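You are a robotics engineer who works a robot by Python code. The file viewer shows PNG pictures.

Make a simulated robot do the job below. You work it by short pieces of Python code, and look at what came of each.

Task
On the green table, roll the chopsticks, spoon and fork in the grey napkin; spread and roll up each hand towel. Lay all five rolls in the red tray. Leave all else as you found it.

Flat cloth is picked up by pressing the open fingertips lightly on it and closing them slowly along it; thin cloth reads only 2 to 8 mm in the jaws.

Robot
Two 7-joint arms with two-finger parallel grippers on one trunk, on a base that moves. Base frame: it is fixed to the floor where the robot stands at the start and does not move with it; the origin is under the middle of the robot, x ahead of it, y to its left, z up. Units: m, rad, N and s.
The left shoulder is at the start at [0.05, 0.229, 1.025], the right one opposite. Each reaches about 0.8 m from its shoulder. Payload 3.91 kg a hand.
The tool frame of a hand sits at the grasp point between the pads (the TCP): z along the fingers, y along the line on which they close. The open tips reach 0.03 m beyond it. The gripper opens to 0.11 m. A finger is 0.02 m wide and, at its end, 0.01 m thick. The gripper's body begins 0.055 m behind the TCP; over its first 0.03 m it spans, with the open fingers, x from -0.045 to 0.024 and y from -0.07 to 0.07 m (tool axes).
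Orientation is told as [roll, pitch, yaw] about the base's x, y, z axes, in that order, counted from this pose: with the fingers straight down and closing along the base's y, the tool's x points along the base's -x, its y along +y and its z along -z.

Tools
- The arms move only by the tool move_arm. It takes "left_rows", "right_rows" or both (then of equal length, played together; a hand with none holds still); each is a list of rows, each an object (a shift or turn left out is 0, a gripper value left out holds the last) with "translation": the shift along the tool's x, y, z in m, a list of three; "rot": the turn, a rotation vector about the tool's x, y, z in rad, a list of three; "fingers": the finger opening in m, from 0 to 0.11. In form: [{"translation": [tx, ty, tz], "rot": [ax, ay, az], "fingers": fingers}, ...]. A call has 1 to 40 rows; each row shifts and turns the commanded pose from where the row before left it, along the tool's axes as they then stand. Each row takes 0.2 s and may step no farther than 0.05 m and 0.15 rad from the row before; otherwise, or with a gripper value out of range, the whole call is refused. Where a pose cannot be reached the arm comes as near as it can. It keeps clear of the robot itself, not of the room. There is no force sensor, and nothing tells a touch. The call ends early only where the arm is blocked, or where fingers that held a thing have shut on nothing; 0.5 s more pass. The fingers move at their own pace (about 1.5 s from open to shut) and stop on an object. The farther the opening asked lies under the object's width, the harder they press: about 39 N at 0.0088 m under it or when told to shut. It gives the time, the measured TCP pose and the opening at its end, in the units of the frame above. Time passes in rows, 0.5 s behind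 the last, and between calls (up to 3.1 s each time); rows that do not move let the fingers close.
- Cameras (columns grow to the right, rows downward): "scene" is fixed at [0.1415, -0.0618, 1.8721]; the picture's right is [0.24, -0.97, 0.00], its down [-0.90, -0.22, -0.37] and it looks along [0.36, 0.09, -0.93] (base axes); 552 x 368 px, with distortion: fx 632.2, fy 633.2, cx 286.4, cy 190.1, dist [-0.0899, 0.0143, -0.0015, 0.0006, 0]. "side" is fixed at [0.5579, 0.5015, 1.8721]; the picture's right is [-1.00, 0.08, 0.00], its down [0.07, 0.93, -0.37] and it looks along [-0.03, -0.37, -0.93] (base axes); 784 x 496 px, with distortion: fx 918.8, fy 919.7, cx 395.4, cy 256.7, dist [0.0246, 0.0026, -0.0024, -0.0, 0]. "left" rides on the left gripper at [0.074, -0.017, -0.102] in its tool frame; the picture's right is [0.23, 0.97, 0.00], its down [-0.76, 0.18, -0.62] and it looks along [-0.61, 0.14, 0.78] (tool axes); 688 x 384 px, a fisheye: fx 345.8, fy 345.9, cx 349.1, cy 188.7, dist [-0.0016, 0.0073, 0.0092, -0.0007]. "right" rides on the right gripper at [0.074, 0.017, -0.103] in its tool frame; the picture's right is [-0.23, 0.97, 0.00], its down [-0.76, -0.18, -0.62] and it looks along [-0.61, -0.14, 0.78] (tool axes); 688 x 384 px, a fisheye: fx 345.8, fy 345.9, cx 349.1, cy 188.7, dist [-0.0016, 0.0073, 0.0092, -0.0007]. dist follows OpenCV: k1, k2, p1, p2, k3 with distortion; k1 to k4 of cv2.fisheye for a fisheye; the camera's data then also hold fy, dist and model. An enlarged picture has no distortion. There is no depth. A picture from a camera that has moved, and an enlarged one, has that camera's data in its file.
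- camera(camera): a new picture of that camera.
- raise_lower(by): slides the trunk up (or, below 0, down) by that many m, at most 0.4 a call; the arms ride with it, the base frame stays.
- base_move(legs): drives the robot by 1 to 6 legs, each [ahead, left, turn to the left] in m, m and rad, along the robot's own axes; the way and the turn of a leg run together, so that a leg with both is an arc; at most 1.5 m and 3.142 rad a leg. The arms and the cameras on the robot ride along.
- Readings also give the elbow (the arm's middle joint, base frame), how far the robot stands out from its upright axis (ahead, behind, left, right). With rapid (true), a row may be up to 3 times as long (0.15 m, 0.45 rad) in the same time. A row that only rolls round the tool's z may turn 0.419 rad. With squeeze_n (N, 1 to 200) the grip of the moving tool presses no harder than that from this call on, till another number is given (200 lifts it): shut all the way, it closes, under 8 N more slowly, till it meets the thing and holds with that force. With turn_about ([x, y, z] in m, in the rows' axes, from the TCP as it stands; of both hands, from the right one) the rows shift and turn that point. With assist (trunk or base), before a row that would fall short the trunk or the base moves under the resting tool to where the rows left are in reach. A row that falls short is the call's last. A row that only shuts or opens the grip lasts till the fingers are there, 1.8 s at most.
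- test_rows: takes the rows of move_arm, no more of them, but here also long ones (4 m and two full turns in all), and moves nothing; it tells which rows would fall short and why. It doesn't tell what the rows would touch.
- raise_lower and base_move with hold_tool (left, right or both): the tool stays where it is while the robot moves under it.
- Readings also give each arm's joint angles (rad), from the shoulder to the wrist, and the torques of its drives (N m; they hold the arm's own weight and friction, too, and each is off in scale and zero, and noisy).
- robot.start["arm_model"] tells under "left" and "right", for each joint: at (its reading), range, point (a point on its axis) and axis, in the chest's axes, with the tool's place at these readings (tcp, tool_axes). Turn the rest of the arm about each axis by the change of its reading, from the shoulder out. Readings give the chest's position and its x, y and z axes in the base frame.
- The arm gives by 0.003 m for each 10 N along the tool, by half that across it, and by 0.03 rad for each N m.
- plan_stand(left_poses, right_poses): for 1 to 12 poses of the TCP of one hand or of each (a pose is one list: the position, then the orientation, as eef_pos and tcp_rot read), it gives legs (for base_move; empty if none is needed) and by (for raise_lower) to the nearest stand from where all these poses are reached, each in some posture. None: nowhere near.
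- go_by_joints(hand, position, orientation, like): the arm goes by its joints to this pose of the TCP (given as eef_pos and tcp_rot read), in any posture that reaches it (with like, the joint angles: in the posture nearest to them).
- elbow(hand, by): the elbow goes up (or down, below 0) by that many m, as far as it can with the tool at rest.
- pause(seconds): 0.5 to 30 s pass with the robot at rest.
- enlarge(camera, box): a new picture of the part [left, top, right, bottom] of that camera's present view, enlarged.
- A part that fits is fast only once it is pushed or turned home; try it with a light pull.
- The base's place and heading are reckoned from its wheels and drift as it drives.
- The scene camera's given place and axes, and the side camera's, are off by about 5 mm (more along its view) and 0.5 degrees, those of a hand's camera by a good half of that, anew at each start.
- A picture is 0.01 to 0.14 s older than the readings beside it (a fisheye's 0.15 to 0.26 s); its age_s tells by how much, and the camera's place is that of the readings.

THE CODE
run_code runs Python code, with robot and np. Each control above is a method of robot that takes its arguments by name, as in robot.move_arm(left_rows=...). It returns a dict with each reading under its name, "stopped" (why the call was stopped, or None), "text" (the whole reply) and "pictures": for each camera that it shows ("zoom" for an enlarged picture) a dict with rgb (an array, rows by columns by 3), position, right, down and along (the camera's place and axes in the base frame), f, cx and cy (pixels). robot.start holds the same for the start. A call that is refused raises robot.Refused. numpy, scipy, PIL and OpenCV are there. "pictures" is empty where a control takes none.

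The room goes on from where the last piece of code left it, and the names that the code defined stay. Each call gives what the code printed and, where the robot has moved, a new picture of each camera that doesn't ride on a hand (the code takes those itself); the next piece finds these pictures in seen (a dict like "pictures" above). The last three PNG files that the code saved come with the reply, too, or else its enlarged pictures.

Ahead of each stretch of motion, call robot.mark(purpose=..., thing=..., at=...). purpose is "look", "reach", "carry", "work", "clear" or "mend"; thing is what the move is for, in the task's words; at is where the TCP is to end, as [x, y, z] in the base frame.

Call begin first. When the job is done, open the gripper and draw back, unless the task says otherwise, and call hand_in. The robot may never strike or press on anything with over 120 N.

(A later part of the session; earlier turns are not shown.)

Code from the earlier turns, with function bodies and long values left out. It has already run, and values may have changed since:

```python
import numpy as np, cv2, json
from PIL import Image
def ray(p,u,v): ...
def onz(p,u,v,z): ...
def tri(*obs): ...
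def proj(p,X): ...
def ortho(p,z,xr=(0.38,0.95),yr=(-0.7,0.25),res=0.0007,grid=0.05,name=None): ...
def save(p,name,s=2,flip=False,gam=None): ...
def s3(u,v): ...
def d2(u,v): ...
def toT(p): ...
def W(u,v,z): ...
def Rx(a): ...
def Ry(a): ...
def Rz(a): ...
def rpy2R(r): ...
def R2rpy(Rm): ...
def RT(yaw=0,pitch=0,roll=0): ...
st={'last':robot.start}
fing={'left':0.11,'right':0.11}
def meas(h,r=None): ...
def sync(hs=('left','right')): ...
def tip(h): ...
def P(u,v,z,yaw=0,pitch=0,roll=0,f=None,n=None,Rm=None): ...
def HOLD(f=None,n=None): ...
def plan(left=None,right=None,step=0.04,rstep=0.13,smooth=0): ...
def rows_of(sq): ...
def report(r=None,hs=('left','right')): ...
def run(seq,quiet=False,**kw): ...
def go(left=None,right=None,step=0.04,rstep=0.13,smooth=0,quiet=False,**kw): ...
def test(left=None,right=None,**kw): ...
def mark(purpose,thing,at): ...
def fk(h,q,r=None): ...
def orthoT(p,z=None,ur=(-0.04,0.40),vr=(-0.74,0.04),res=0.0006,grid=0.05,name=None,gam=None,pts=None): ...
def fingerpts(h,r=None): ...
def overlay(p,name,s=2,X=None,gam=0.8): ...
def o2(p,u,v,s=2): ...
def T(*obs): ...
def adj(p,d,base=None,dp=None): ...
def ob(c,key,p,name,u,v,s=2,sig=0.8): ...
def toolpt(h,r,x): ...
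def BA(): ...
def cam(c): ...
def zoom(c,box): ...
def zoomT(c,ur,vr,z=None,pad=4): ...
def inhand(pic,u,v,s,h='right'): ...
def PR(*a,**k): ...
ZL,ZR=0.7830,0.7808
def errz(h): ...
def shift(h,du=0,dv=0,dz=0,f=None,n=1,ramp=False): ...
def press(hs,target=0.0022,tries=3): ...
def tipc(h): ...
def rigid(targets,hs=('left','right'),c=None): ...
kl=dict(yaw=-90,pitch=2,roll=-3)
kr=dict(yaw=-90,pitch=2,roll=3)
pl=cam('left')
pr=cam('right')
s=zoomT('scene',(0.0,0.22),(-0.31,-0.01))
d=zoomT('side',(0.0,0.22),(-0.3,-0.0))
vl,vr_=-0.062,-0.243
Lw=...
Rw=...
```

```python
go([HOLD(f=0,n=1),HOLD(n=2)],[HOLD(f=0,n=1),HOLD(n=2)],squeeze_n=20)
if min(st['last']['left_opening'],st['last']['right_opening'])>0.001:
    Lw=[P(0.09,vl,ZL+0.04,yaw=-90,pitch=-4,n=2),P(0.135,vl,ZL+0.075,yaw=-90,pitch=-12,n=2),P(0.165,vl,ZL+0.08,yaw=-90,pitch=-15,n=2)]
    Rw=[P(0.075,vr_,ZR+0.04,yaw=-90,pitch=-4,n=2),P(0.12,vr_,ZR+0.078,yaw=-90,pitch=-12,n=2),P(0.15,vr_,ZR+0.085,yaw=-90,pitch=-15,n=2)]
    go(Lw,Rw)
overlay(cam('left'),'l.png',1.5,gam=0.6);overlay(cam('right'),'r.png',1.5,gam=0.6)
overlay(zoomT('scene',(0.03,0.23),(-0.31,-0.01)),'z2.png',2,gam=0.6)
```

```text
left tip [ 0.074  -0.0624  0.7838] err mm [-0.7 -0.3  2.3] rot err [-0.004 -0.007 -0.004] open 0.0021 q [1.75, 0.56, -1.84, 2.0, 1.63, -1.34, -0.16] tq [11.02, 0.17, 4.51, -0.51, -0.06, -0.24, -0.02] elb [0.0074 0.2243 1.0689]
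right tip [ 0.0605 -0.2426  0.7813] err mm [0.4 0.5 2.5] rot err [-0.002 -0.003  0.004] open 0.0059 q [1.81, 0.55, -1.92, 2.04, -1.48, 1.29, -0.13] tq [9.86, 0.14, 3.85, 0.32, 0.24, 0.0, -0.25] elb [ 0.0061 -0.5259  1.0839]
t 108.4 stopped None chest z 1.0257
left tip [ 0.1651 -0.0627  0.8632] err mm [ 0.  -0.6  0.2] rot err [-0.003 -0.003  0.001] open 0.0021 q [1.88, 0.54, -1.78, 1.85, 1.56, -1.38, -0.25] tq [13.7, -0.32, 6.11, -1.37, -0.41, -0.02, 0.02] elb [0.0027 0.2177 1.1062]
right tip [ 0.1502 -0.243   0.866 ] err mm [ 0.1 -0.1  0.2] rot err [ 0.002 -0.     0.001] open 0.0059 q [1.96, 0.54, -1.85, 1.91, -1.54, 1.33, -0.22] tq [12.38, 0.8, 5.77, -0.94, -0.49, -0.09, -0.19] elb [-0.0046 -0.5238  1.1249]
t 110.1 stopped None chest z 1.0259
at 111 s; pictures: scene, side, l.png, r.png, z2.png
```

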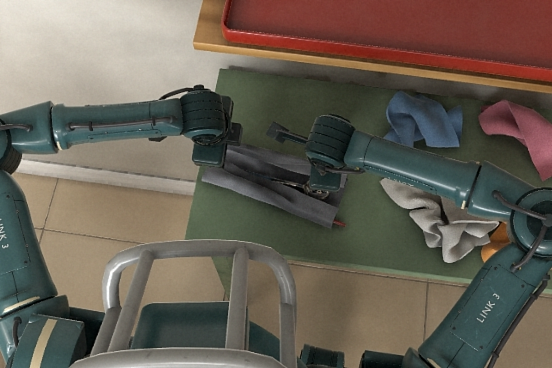

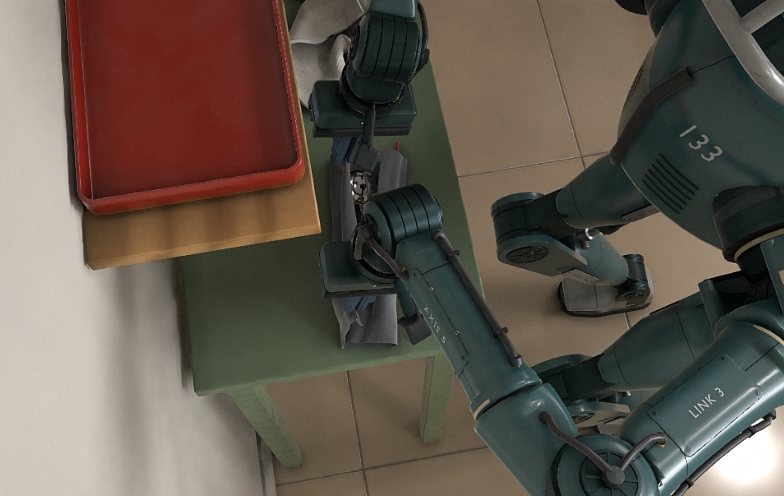

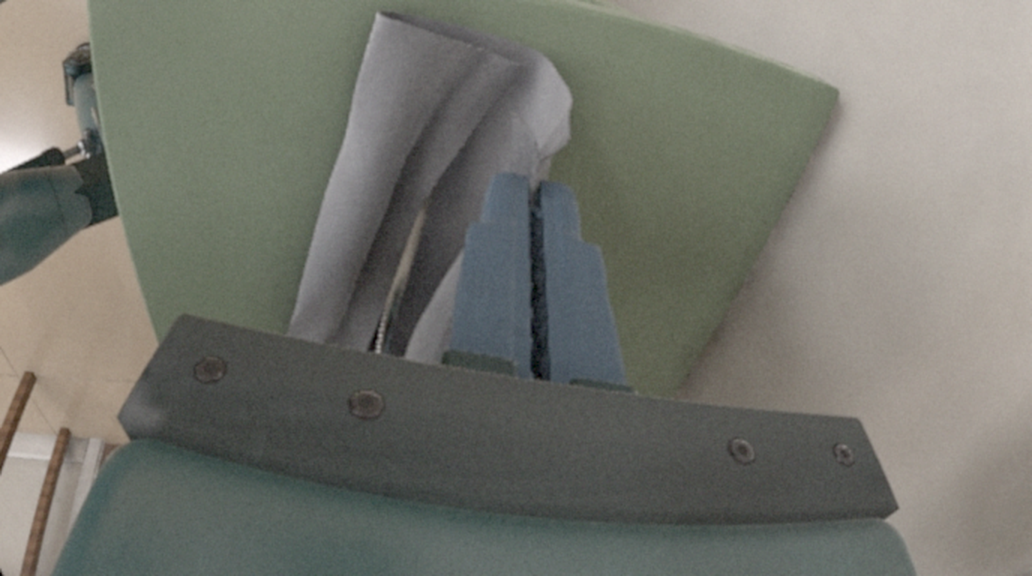

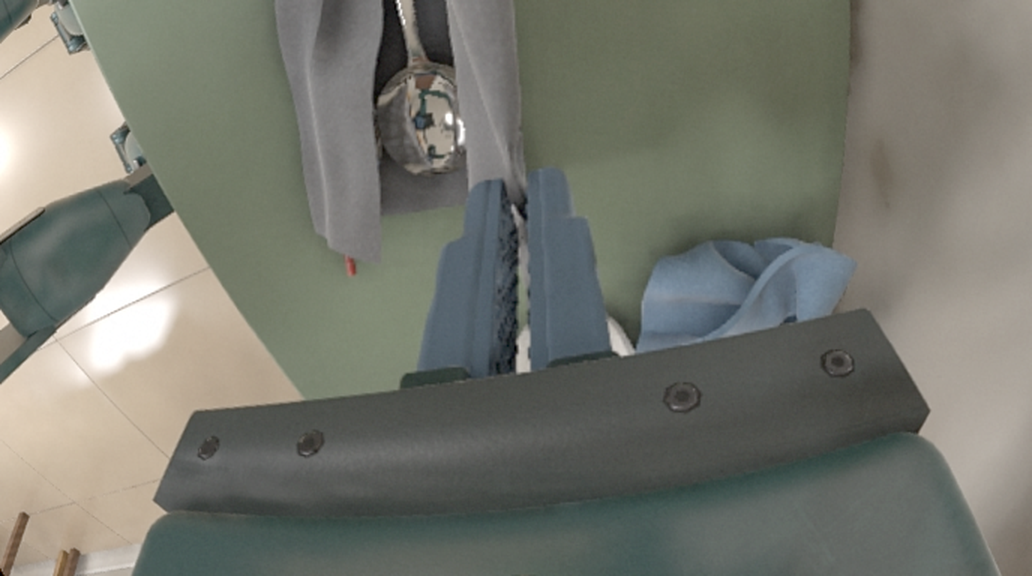

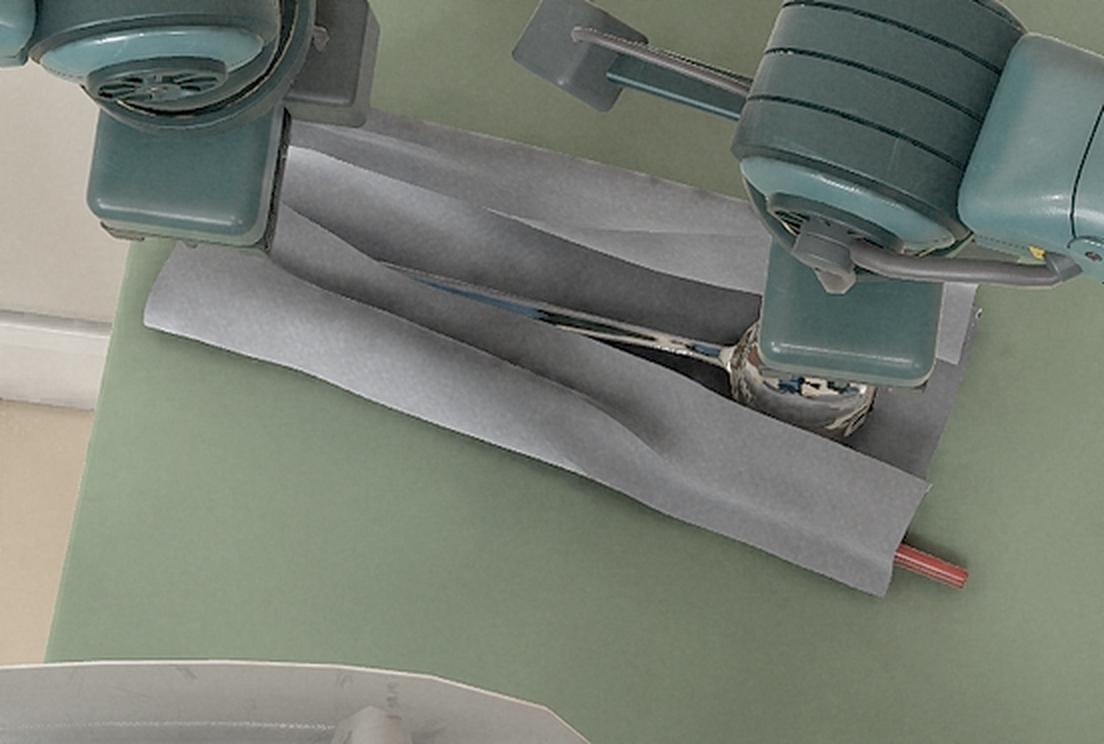

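```python
Lw=[P(0.205,vl,ZL+0.058,yaw=-90,pitch=-12,n=2),P(0.25,vl,ZL+0.03,yaw=-90,pitch=-3,n=2),P(0.268,vl,ZL+0.01,yaw=-90,pitch=3,n=2),HOLD(f=0.03,n=2),P(0.268,vl,ZL+0.035,yaw=-90,pitch=0,n=2)]
Rw=[P(0.19,vr_,ZR+0.06,yaw=-90,pitch=-12,n=2),P(0.232,vr_,ZR+0.03,yaw=-90,pitch=-3,n=2),P(0.25,vr_,ZR+0.01,yaw=-90,pitch=3,n=2),HOLD(f=0.03,n=2),P(0.25,vr_,ZR+0.035,yaw=-90,pitch=0,n=2)]
test(Lw,Rw)
go(Lw,Rw)
pl=cam('left');pr=cam('right')
s=zoomT('scene',(0.03,0.3),(-0.32,-0.01));d=zoomT('side',(0.03,0.22),(-0.32,-0.0))
overlay(s,'z2.png',2,gam=0.6)
Image.fromarray(np.vstack([orthoT(q,0.79,ur=(0.03,0.22),vr=(-0.33,0),res=0.0003,grid=0.02,gam=0.7) for q in (s,d)])).save('o1.png')
overlay(pr,'r.png',1.5,gam=0.6)
```

```text
10 rows: every row is in reach
left tip [ 0.2677 -0.0618  0.8183] err mm [-0.1  0.3  0.3] rot err [-0.003  0.004 -0.002] open 0.03 q [1.69, 0.25, -1.76, 1.05, 1.76, -1.49, -0.8] tq [17.76, -0.01, 5.44, -1.27, 0.0, -0.14, -0.04] elb [0.0411 0.1348 1.0581]
right tip [ 0.2498 -0.2427  0.8159] err mm [-0.2  0.4  0.1] rot err [-0.002  0.002  0.001] open 0.0296 q [1.74, 0.29, -1.83, 1.17, -1.34, 1.44, -0.73] tq [15.9, 0.9, 5.52, -1.45, -0.02, 0.02, -0.26] elb [ 0.0372 -0.4515  1.07  ]
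t 114.1 stopped None chest z 1.0253
at 114 s; pictures: scene, side, z2.png, o1.png, r.png
```

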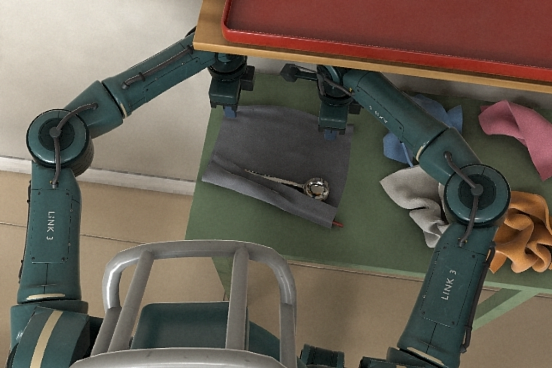

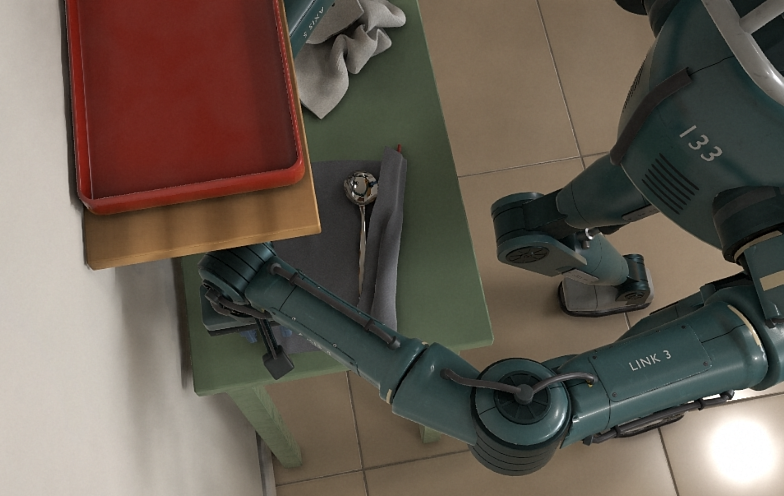

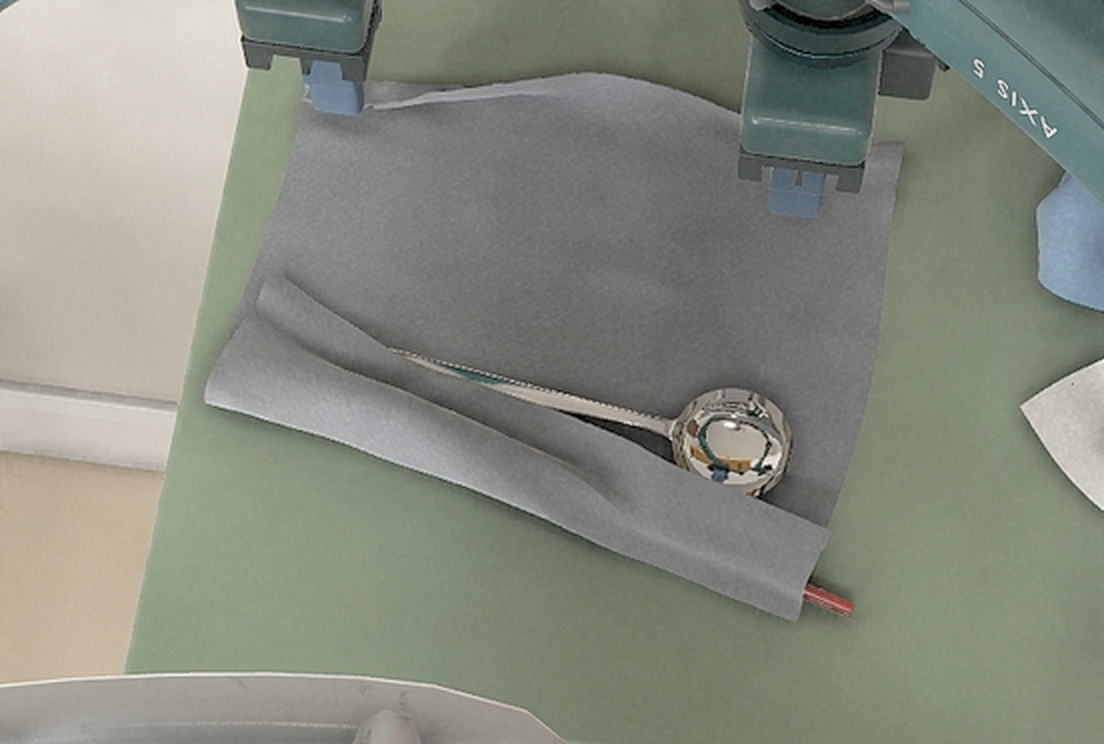

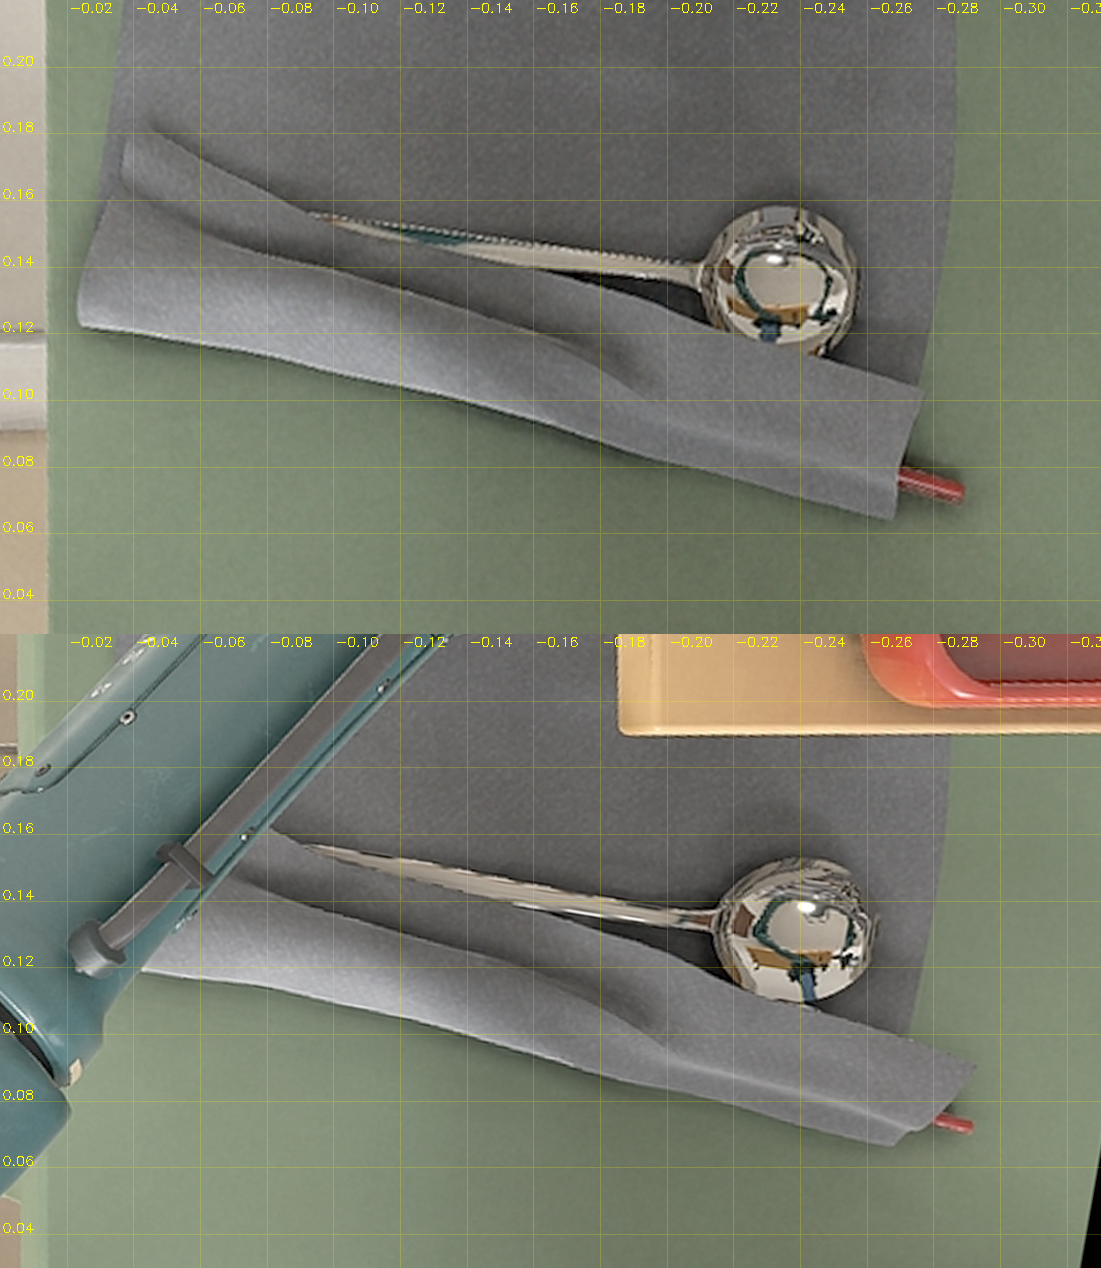

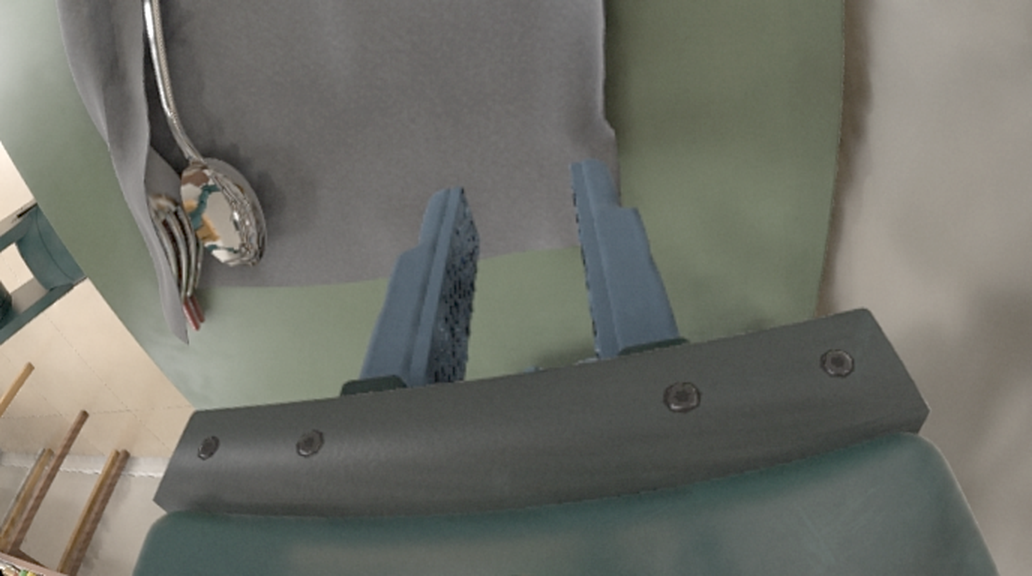

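```python
k=dict(yaw=-103,pitch=0)
Rw=[P(0.16,-0.29,ZR+0.06,yaw=-97,f=0.0,n=3),P(0.072,-0.308,ZR+0.04,n=3,**k),P(0.068,-0.309,ZR+0.0025,n=3,**k),P(0.0755,-0.277,ZR+0.0025,n=5,**k)]
test(None,Rw)
mark('mend','chopsticks',Rw[-1])
go(None,Rw)
overlay(cam('right'),'r.png',1.5,gam=0.6)
mark('reach','grey napkin',P(0.115,-0.265,ZR+0.05,yaw=-95,pitch=38))
go(None,[P(0.076,-0.287,ZR+0.02,n=1,**k),P(0.09,-0.285,ZR+0.055,yaw=-100,pitch=12,f=0.018,n=2),P(0.118,-0.266,ZR+0.055,yaw=-97,pitch=36)])
pr=cam('right');overlay(pr,'r2.png',2,gam=0.6)
s=zoomT('scene',(0.04,0.17),(-0.31,-0.17));d=zoomT('side',(0.04,0.17),(-0.31,-0.17))
Image.fromarray(np.hstack([orthoT(q,0.81,ur=(0.04,0.17),vr=(-0.32,-0.16),res=0.00025,grid=0.02,gam=0.7) for q in (s,d)])).save('o1.png')
```

```text
14 rows: every row is in reach
right tip [ 0.0759 -0.2771  0.7829] err mm [ 0.4 -0.3 -0.4] rot err [ 0.003  0.003 -0.001] open 0.0 q [1.82, 0.65, -1.93, 2.04, -1.48, 1.3, -0.01] tq [11.54, 0.16, 5.86, -0.42, -0.1, -0.06, -0.32] elb [-0.0107 -0.5545  1.082 ]
t 118.1 stopped None chest z 1.0257
right tip [ 0.1192 -0.2664  0.8362] err mm [ 1.2 -0.5  0.4] rot err [0.006 0.    0.001] open 0.0181 q [1.7, 0.36, -1.84, 1.22, -0.91, 1.83, -0.6] tq [15.08, 0.09, 5.67, -0.64, 0.34, 0.39, -0.29] elb [ 0.0333 -0.4723  1.058 ]
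t 120.6 stopped None chest z 1.0246
at 121 s; pictures: scene, side, r.png, r2.png, o1.png
```

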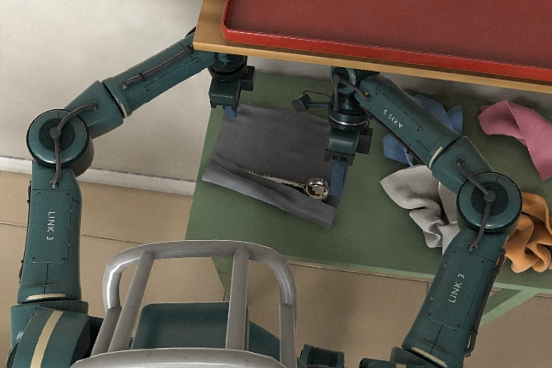

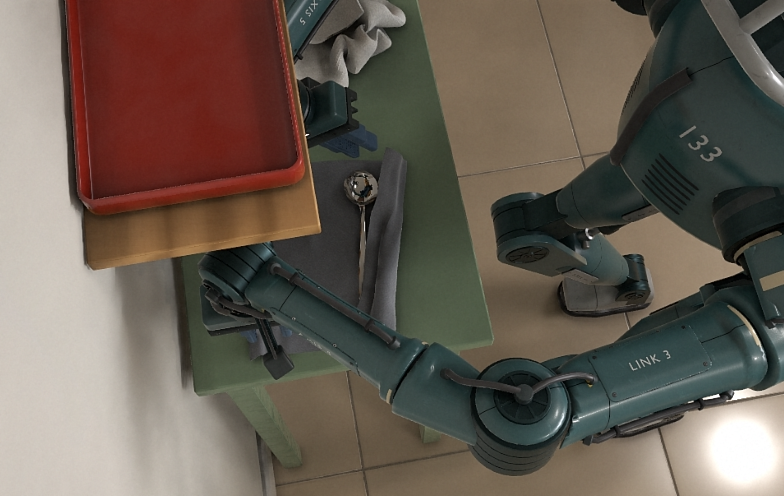

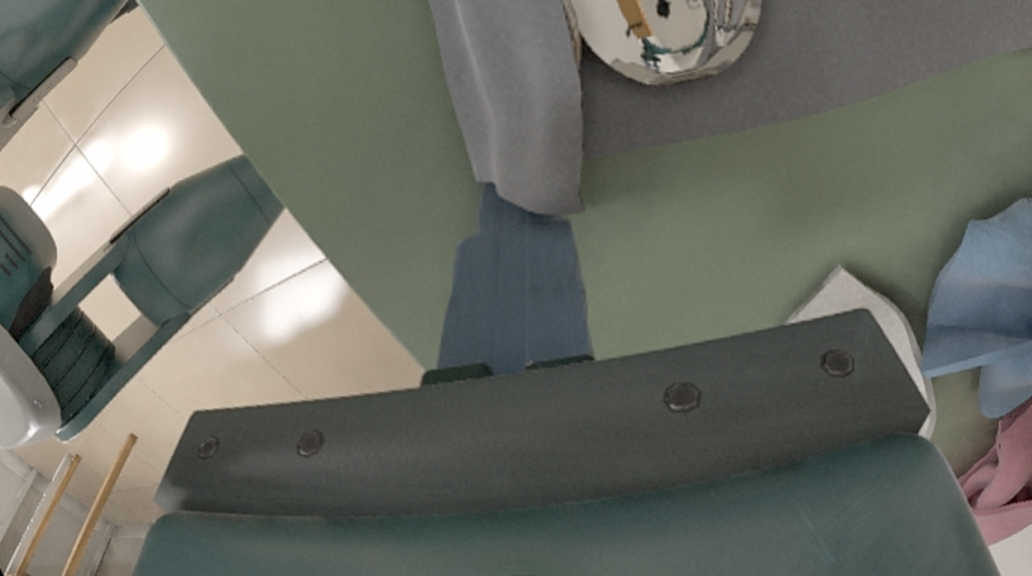

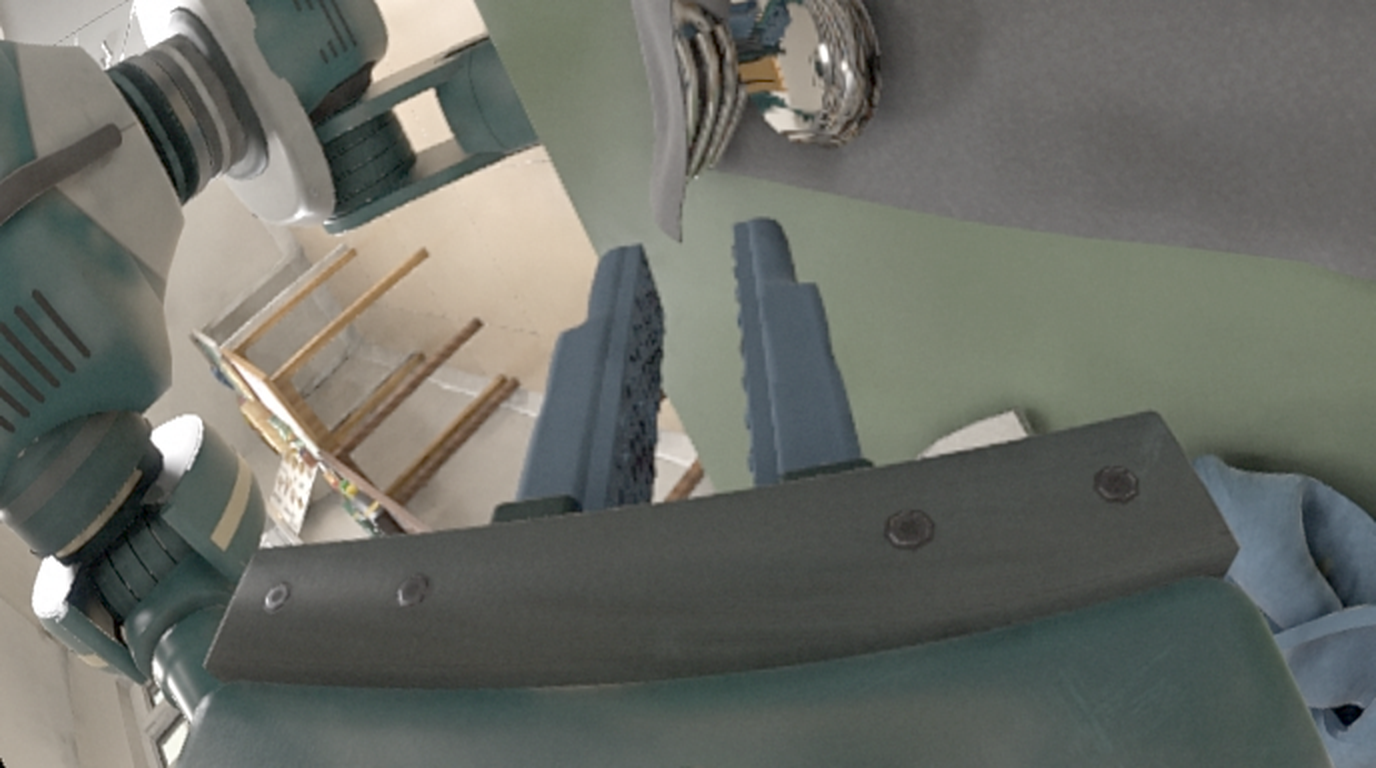

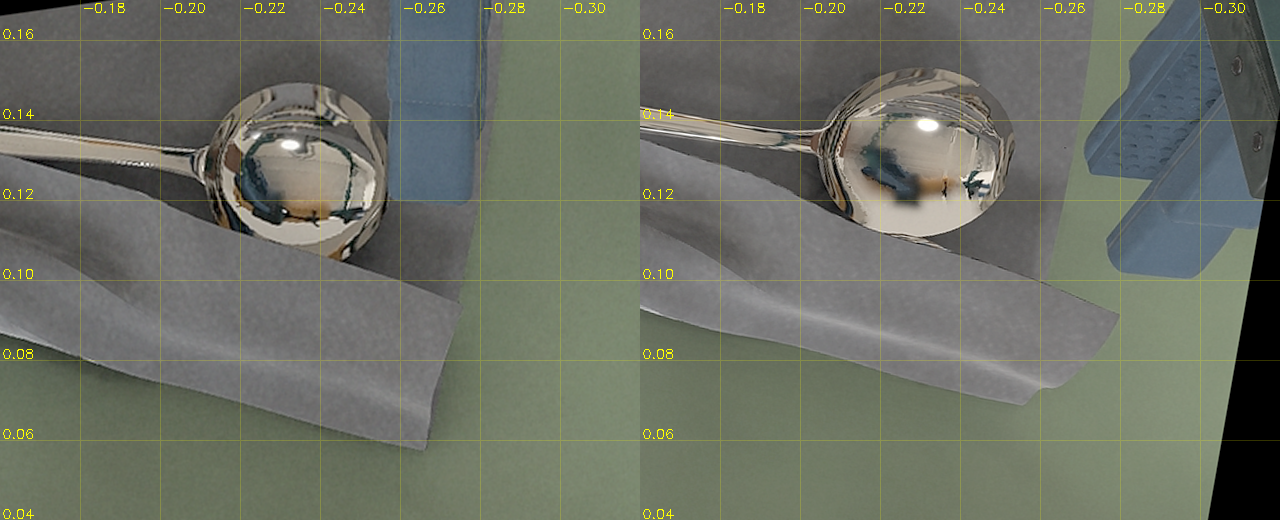

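```python
print(T(o2(pr,681,241),(d,*proj(d,W(0.091,-0.28,0.81))),(s,*proj(s,W(0.094,-0.275,0.81)))))
go(None,[P(0.100,-0.268,0.822,yaw=-100,pitch=37,n=2),P(0.0885,-0.269,0.808,yaw=-100,pitch=37,n=2),HOLD(f=0,n=1),HOLD(n=1)],squeeze_n=20)
overlay(cam('right'),'r2.png',2,gam=0.6)
overlay(zoomT('scene',(0.04,0.2),(-0.31,-0.02)),'z2.png',2,gam=0.6)
```

```text
(array([ 0.0921, -0.2757,  0.8141]), [0.0014, 0.0021, 0.0009])
right tip [ 0.0899 -0.2691  0.808 ] err mm [ 1.3 -0.2  0. ] rot err [ 0.001 -0.004 -0.004] open 0.0015 q [1.67, 0.42, -1.86, 1.37, -0.92, 1.74, -0.49] tq [14.98, 0.99, 5.46, -0.57, 0.41, 0.31, -0.29] elb [ 0.0275 -0.4907  1.048 ]
t 123.3 stopped None chest z 1.0246
at 123 s; pictures: scene, side, r2.png, z2.png
```

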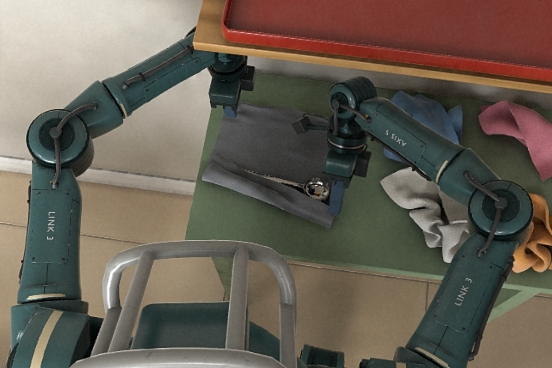

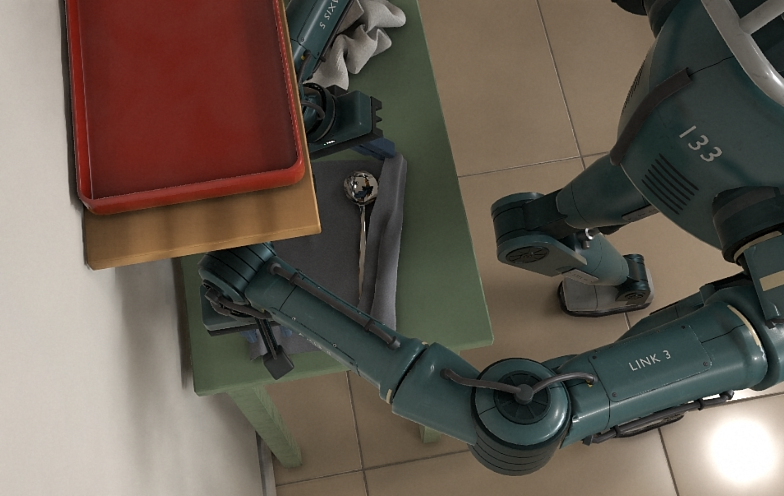

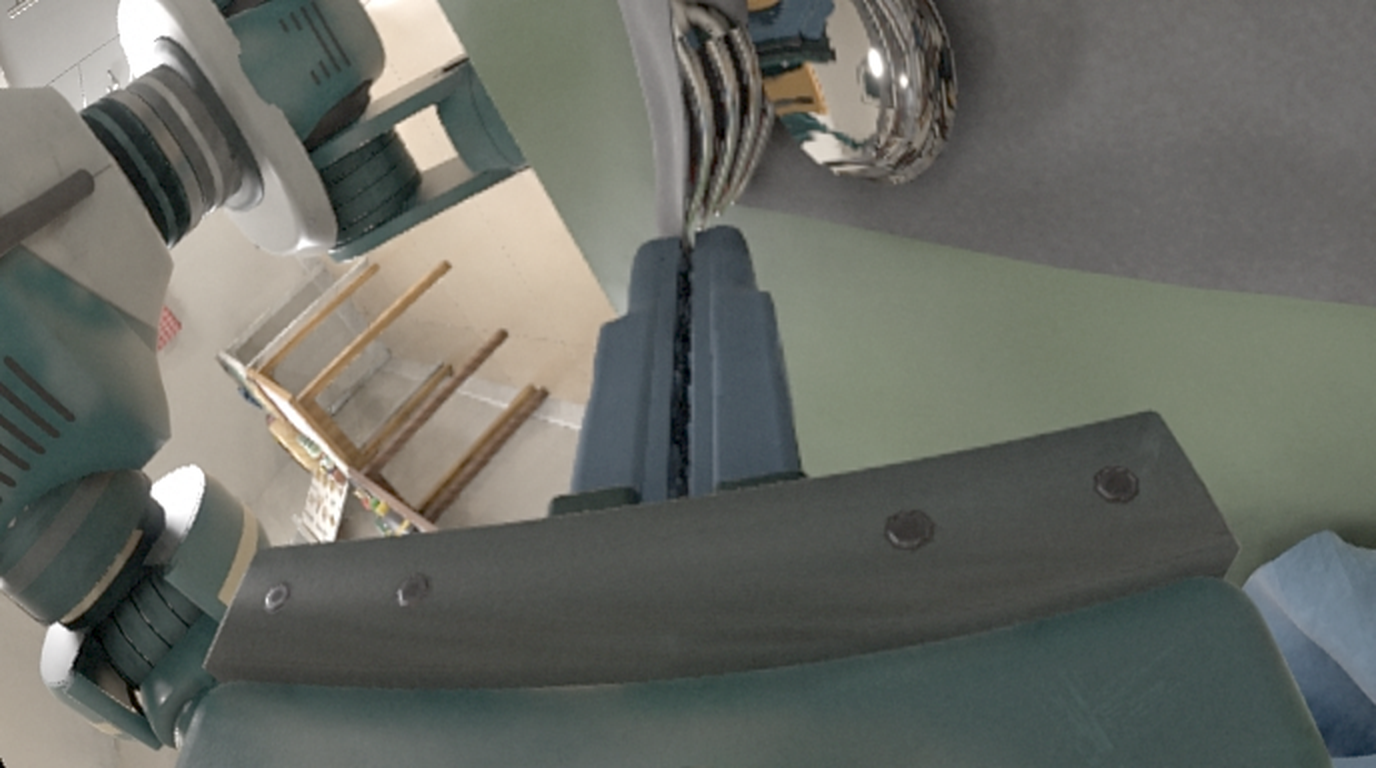

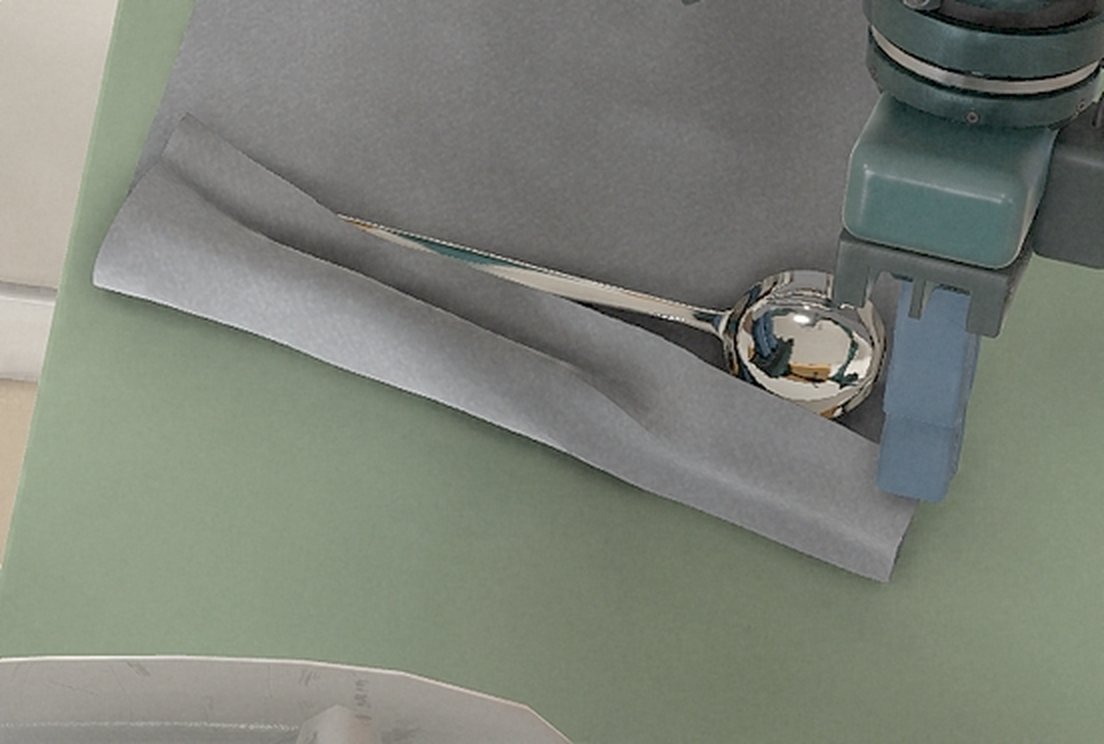

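```python
mark('work','grey napkin',P(0.15,-0.272,ZR+0.03,yaw=-92,pitch=37))
go(None,[P(0.108,-0.271,ZR+0.043,yaw=-97,pitch=37,n=3),P(0.135,-0.273,ZR+0.042,yaw=-93,pitch=37,n=3),P(0.150,-0.273,ZR+0.028,yaw=-91,pitch=37,n=2)])
overlay(cam('right'),'r2.png',2,gam=0.6)
overlay(zoomT('scene',(0.04,0.2),(-0.31,-0.02)),'z2.png',2,gam=0.6)
overlay(zoomT('side',(0.06,0.19),(-0.3,-0.02)),'z1.png',1.5,gam=0.6)
```

```text
right tip [ 0.1508 -0.2732  0.8085] err mm [ 0.9 -0.2 -0.4] rot err [-0.006  0.003 -0.002] open 0.0015 q [1.62, 0.26, -1.83, 0.97, -0.98, 1.9, -0.83] tq [16.2, 1.08, 4.68, -0.09, 0.2, 0.32, -0.26] elb [ 0.042  -0.4441  1.0341]
t 125.3 stopped None chest z 1.0246
at 126 s; pictures: scene, side, r2.png, z2.png, z1.png
```

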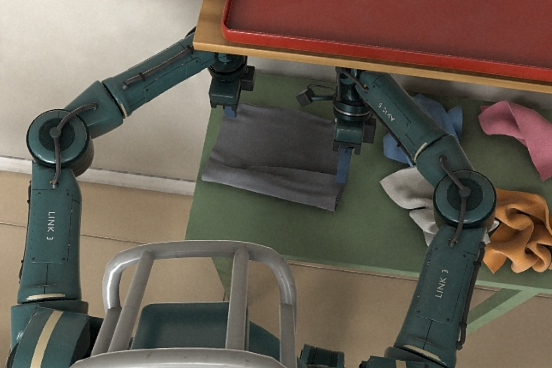

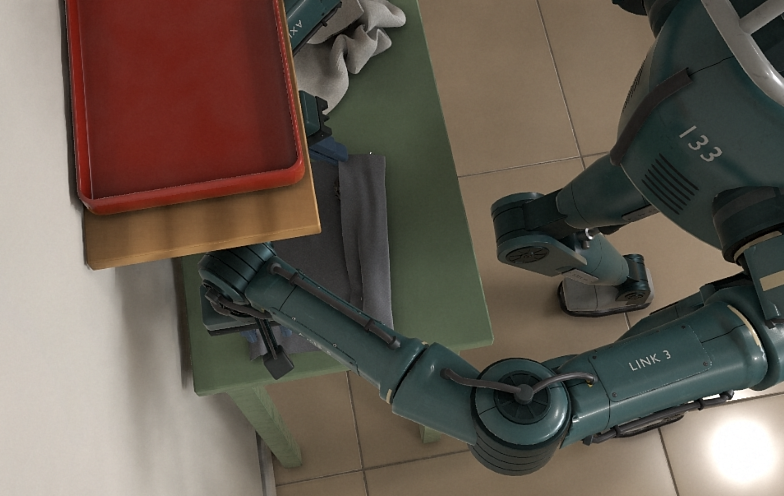

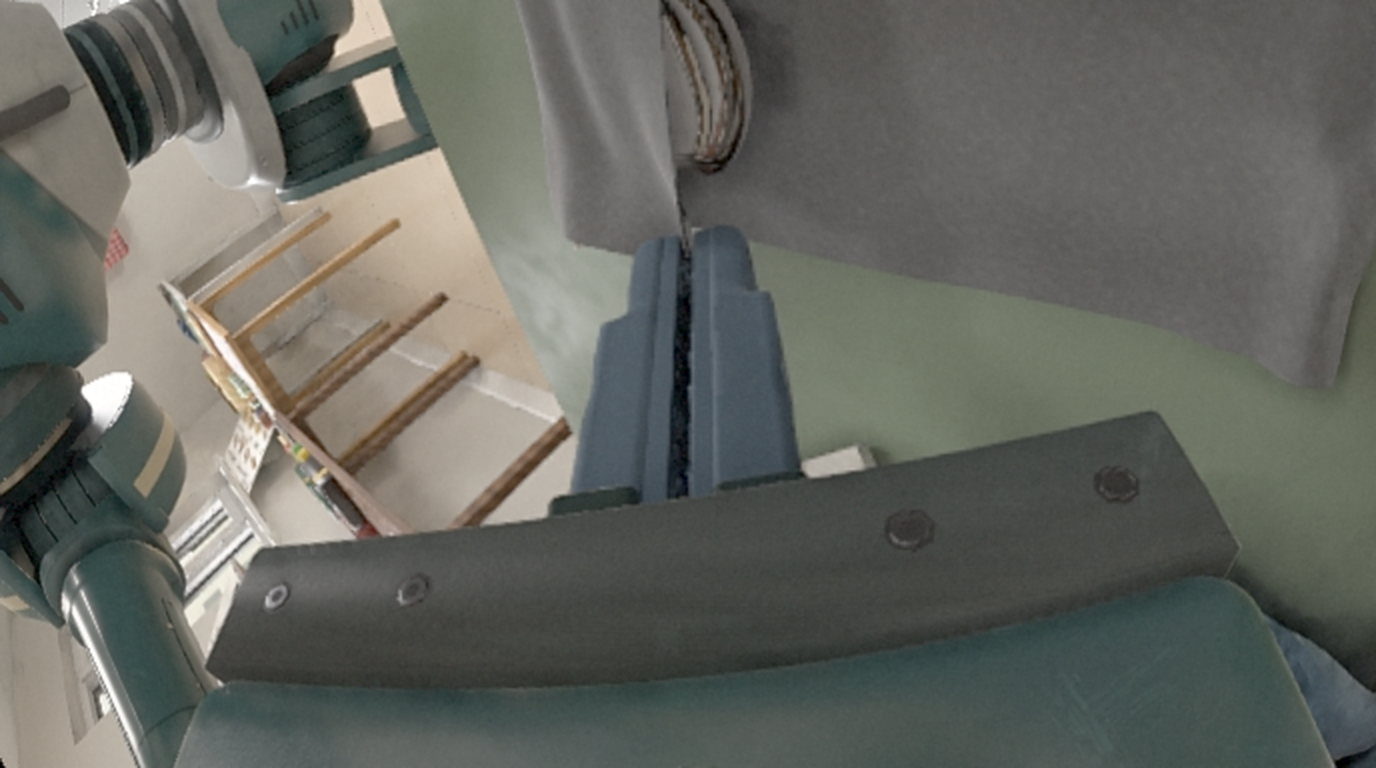

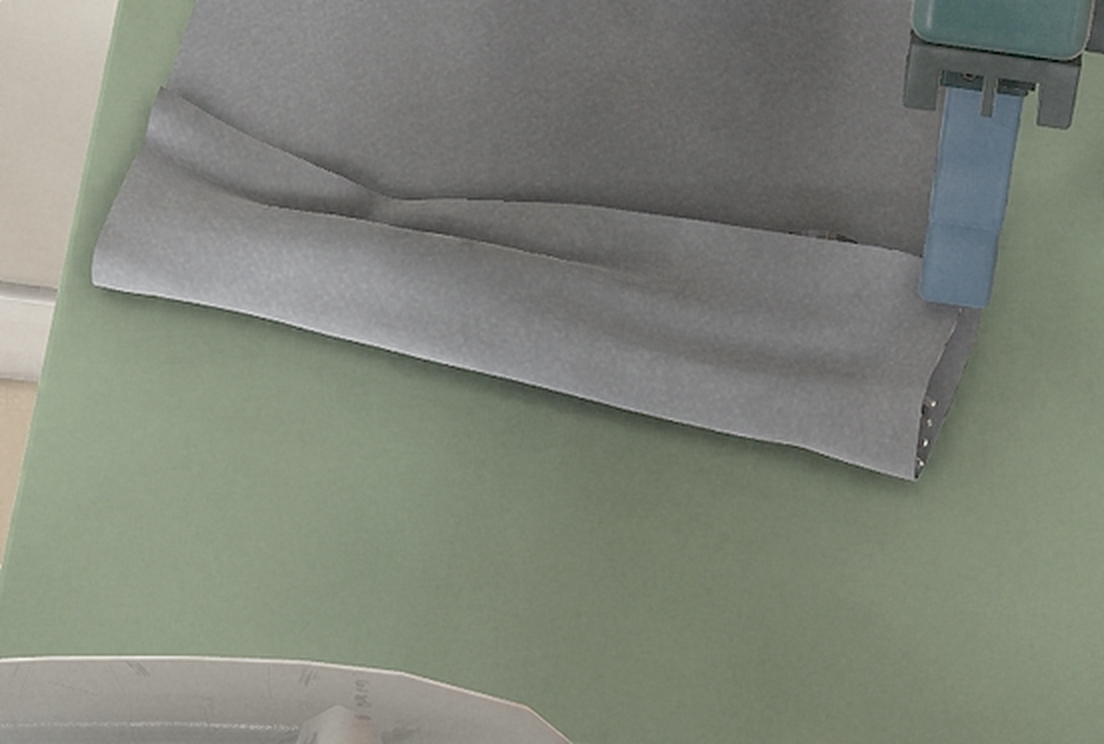

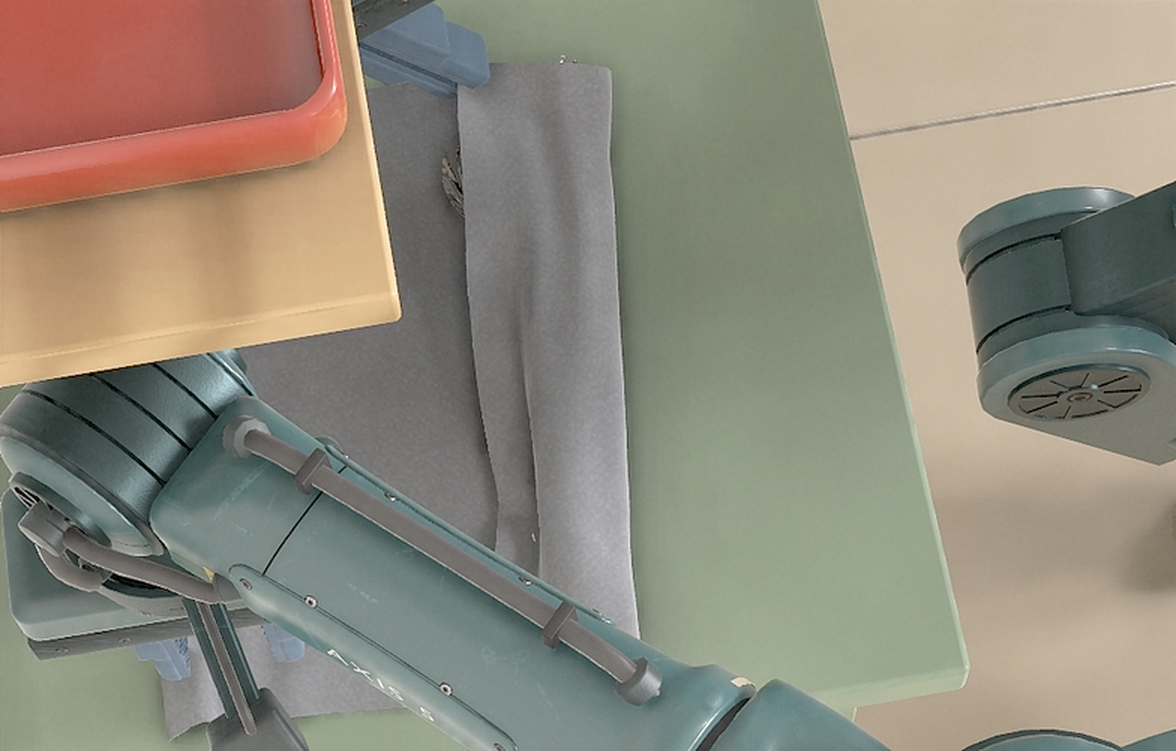

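```python
go(None,[P(0.157,-0.273,ZR+0.019,yaw=-91,pitch=37,n=2),HOLD(f=0.016,n=2),P(0.174,-0.273,ZR+0.019,yaw=-91,pitch=32,n=2),P(0.175,-0.26,ZR+0.045,yaw=-92,pitch=18,f=0.085,n=2),P(0.135,-0.233,ZR+0.05,yaw=-94,pitch=2,n=3)])
pr=cam('right');overlay(pr,'r2.png',1.5,gam=0.6)
d=zoomT('side',(0.06,0.19),(-0.3,-0.02));s=zoomT('scene',(0.04,0.2),(-0.31,-0.02))
Image.fromarray(np.vstack([orthoT(q,0.79,ur=(0.06,0.2),vr=(-0.31,0),res=0.0003,grid=0.02,gam=0.7) for q in (pr,d)])).save('o1.png')
```

```text
right tip [ 0.136  -0.2333  0.8313] err mm [ 0.8 -0.3  0.5] rot err [ 0.003 -0.007  0.001] open 0.0849 q [1.86, 0.46, -1.86, 1.71, -1.3, 1.39, -0.32] tq [12.97, 0.66, 6.11, -1.15, 0.09, 0.08, -0.23] elb [ 0.0138 -0.5007  1.1021]
t 128.4 stopped None chest z 1.0251
at 128 s; pictures: scene, side, r2.png, o1.png
```

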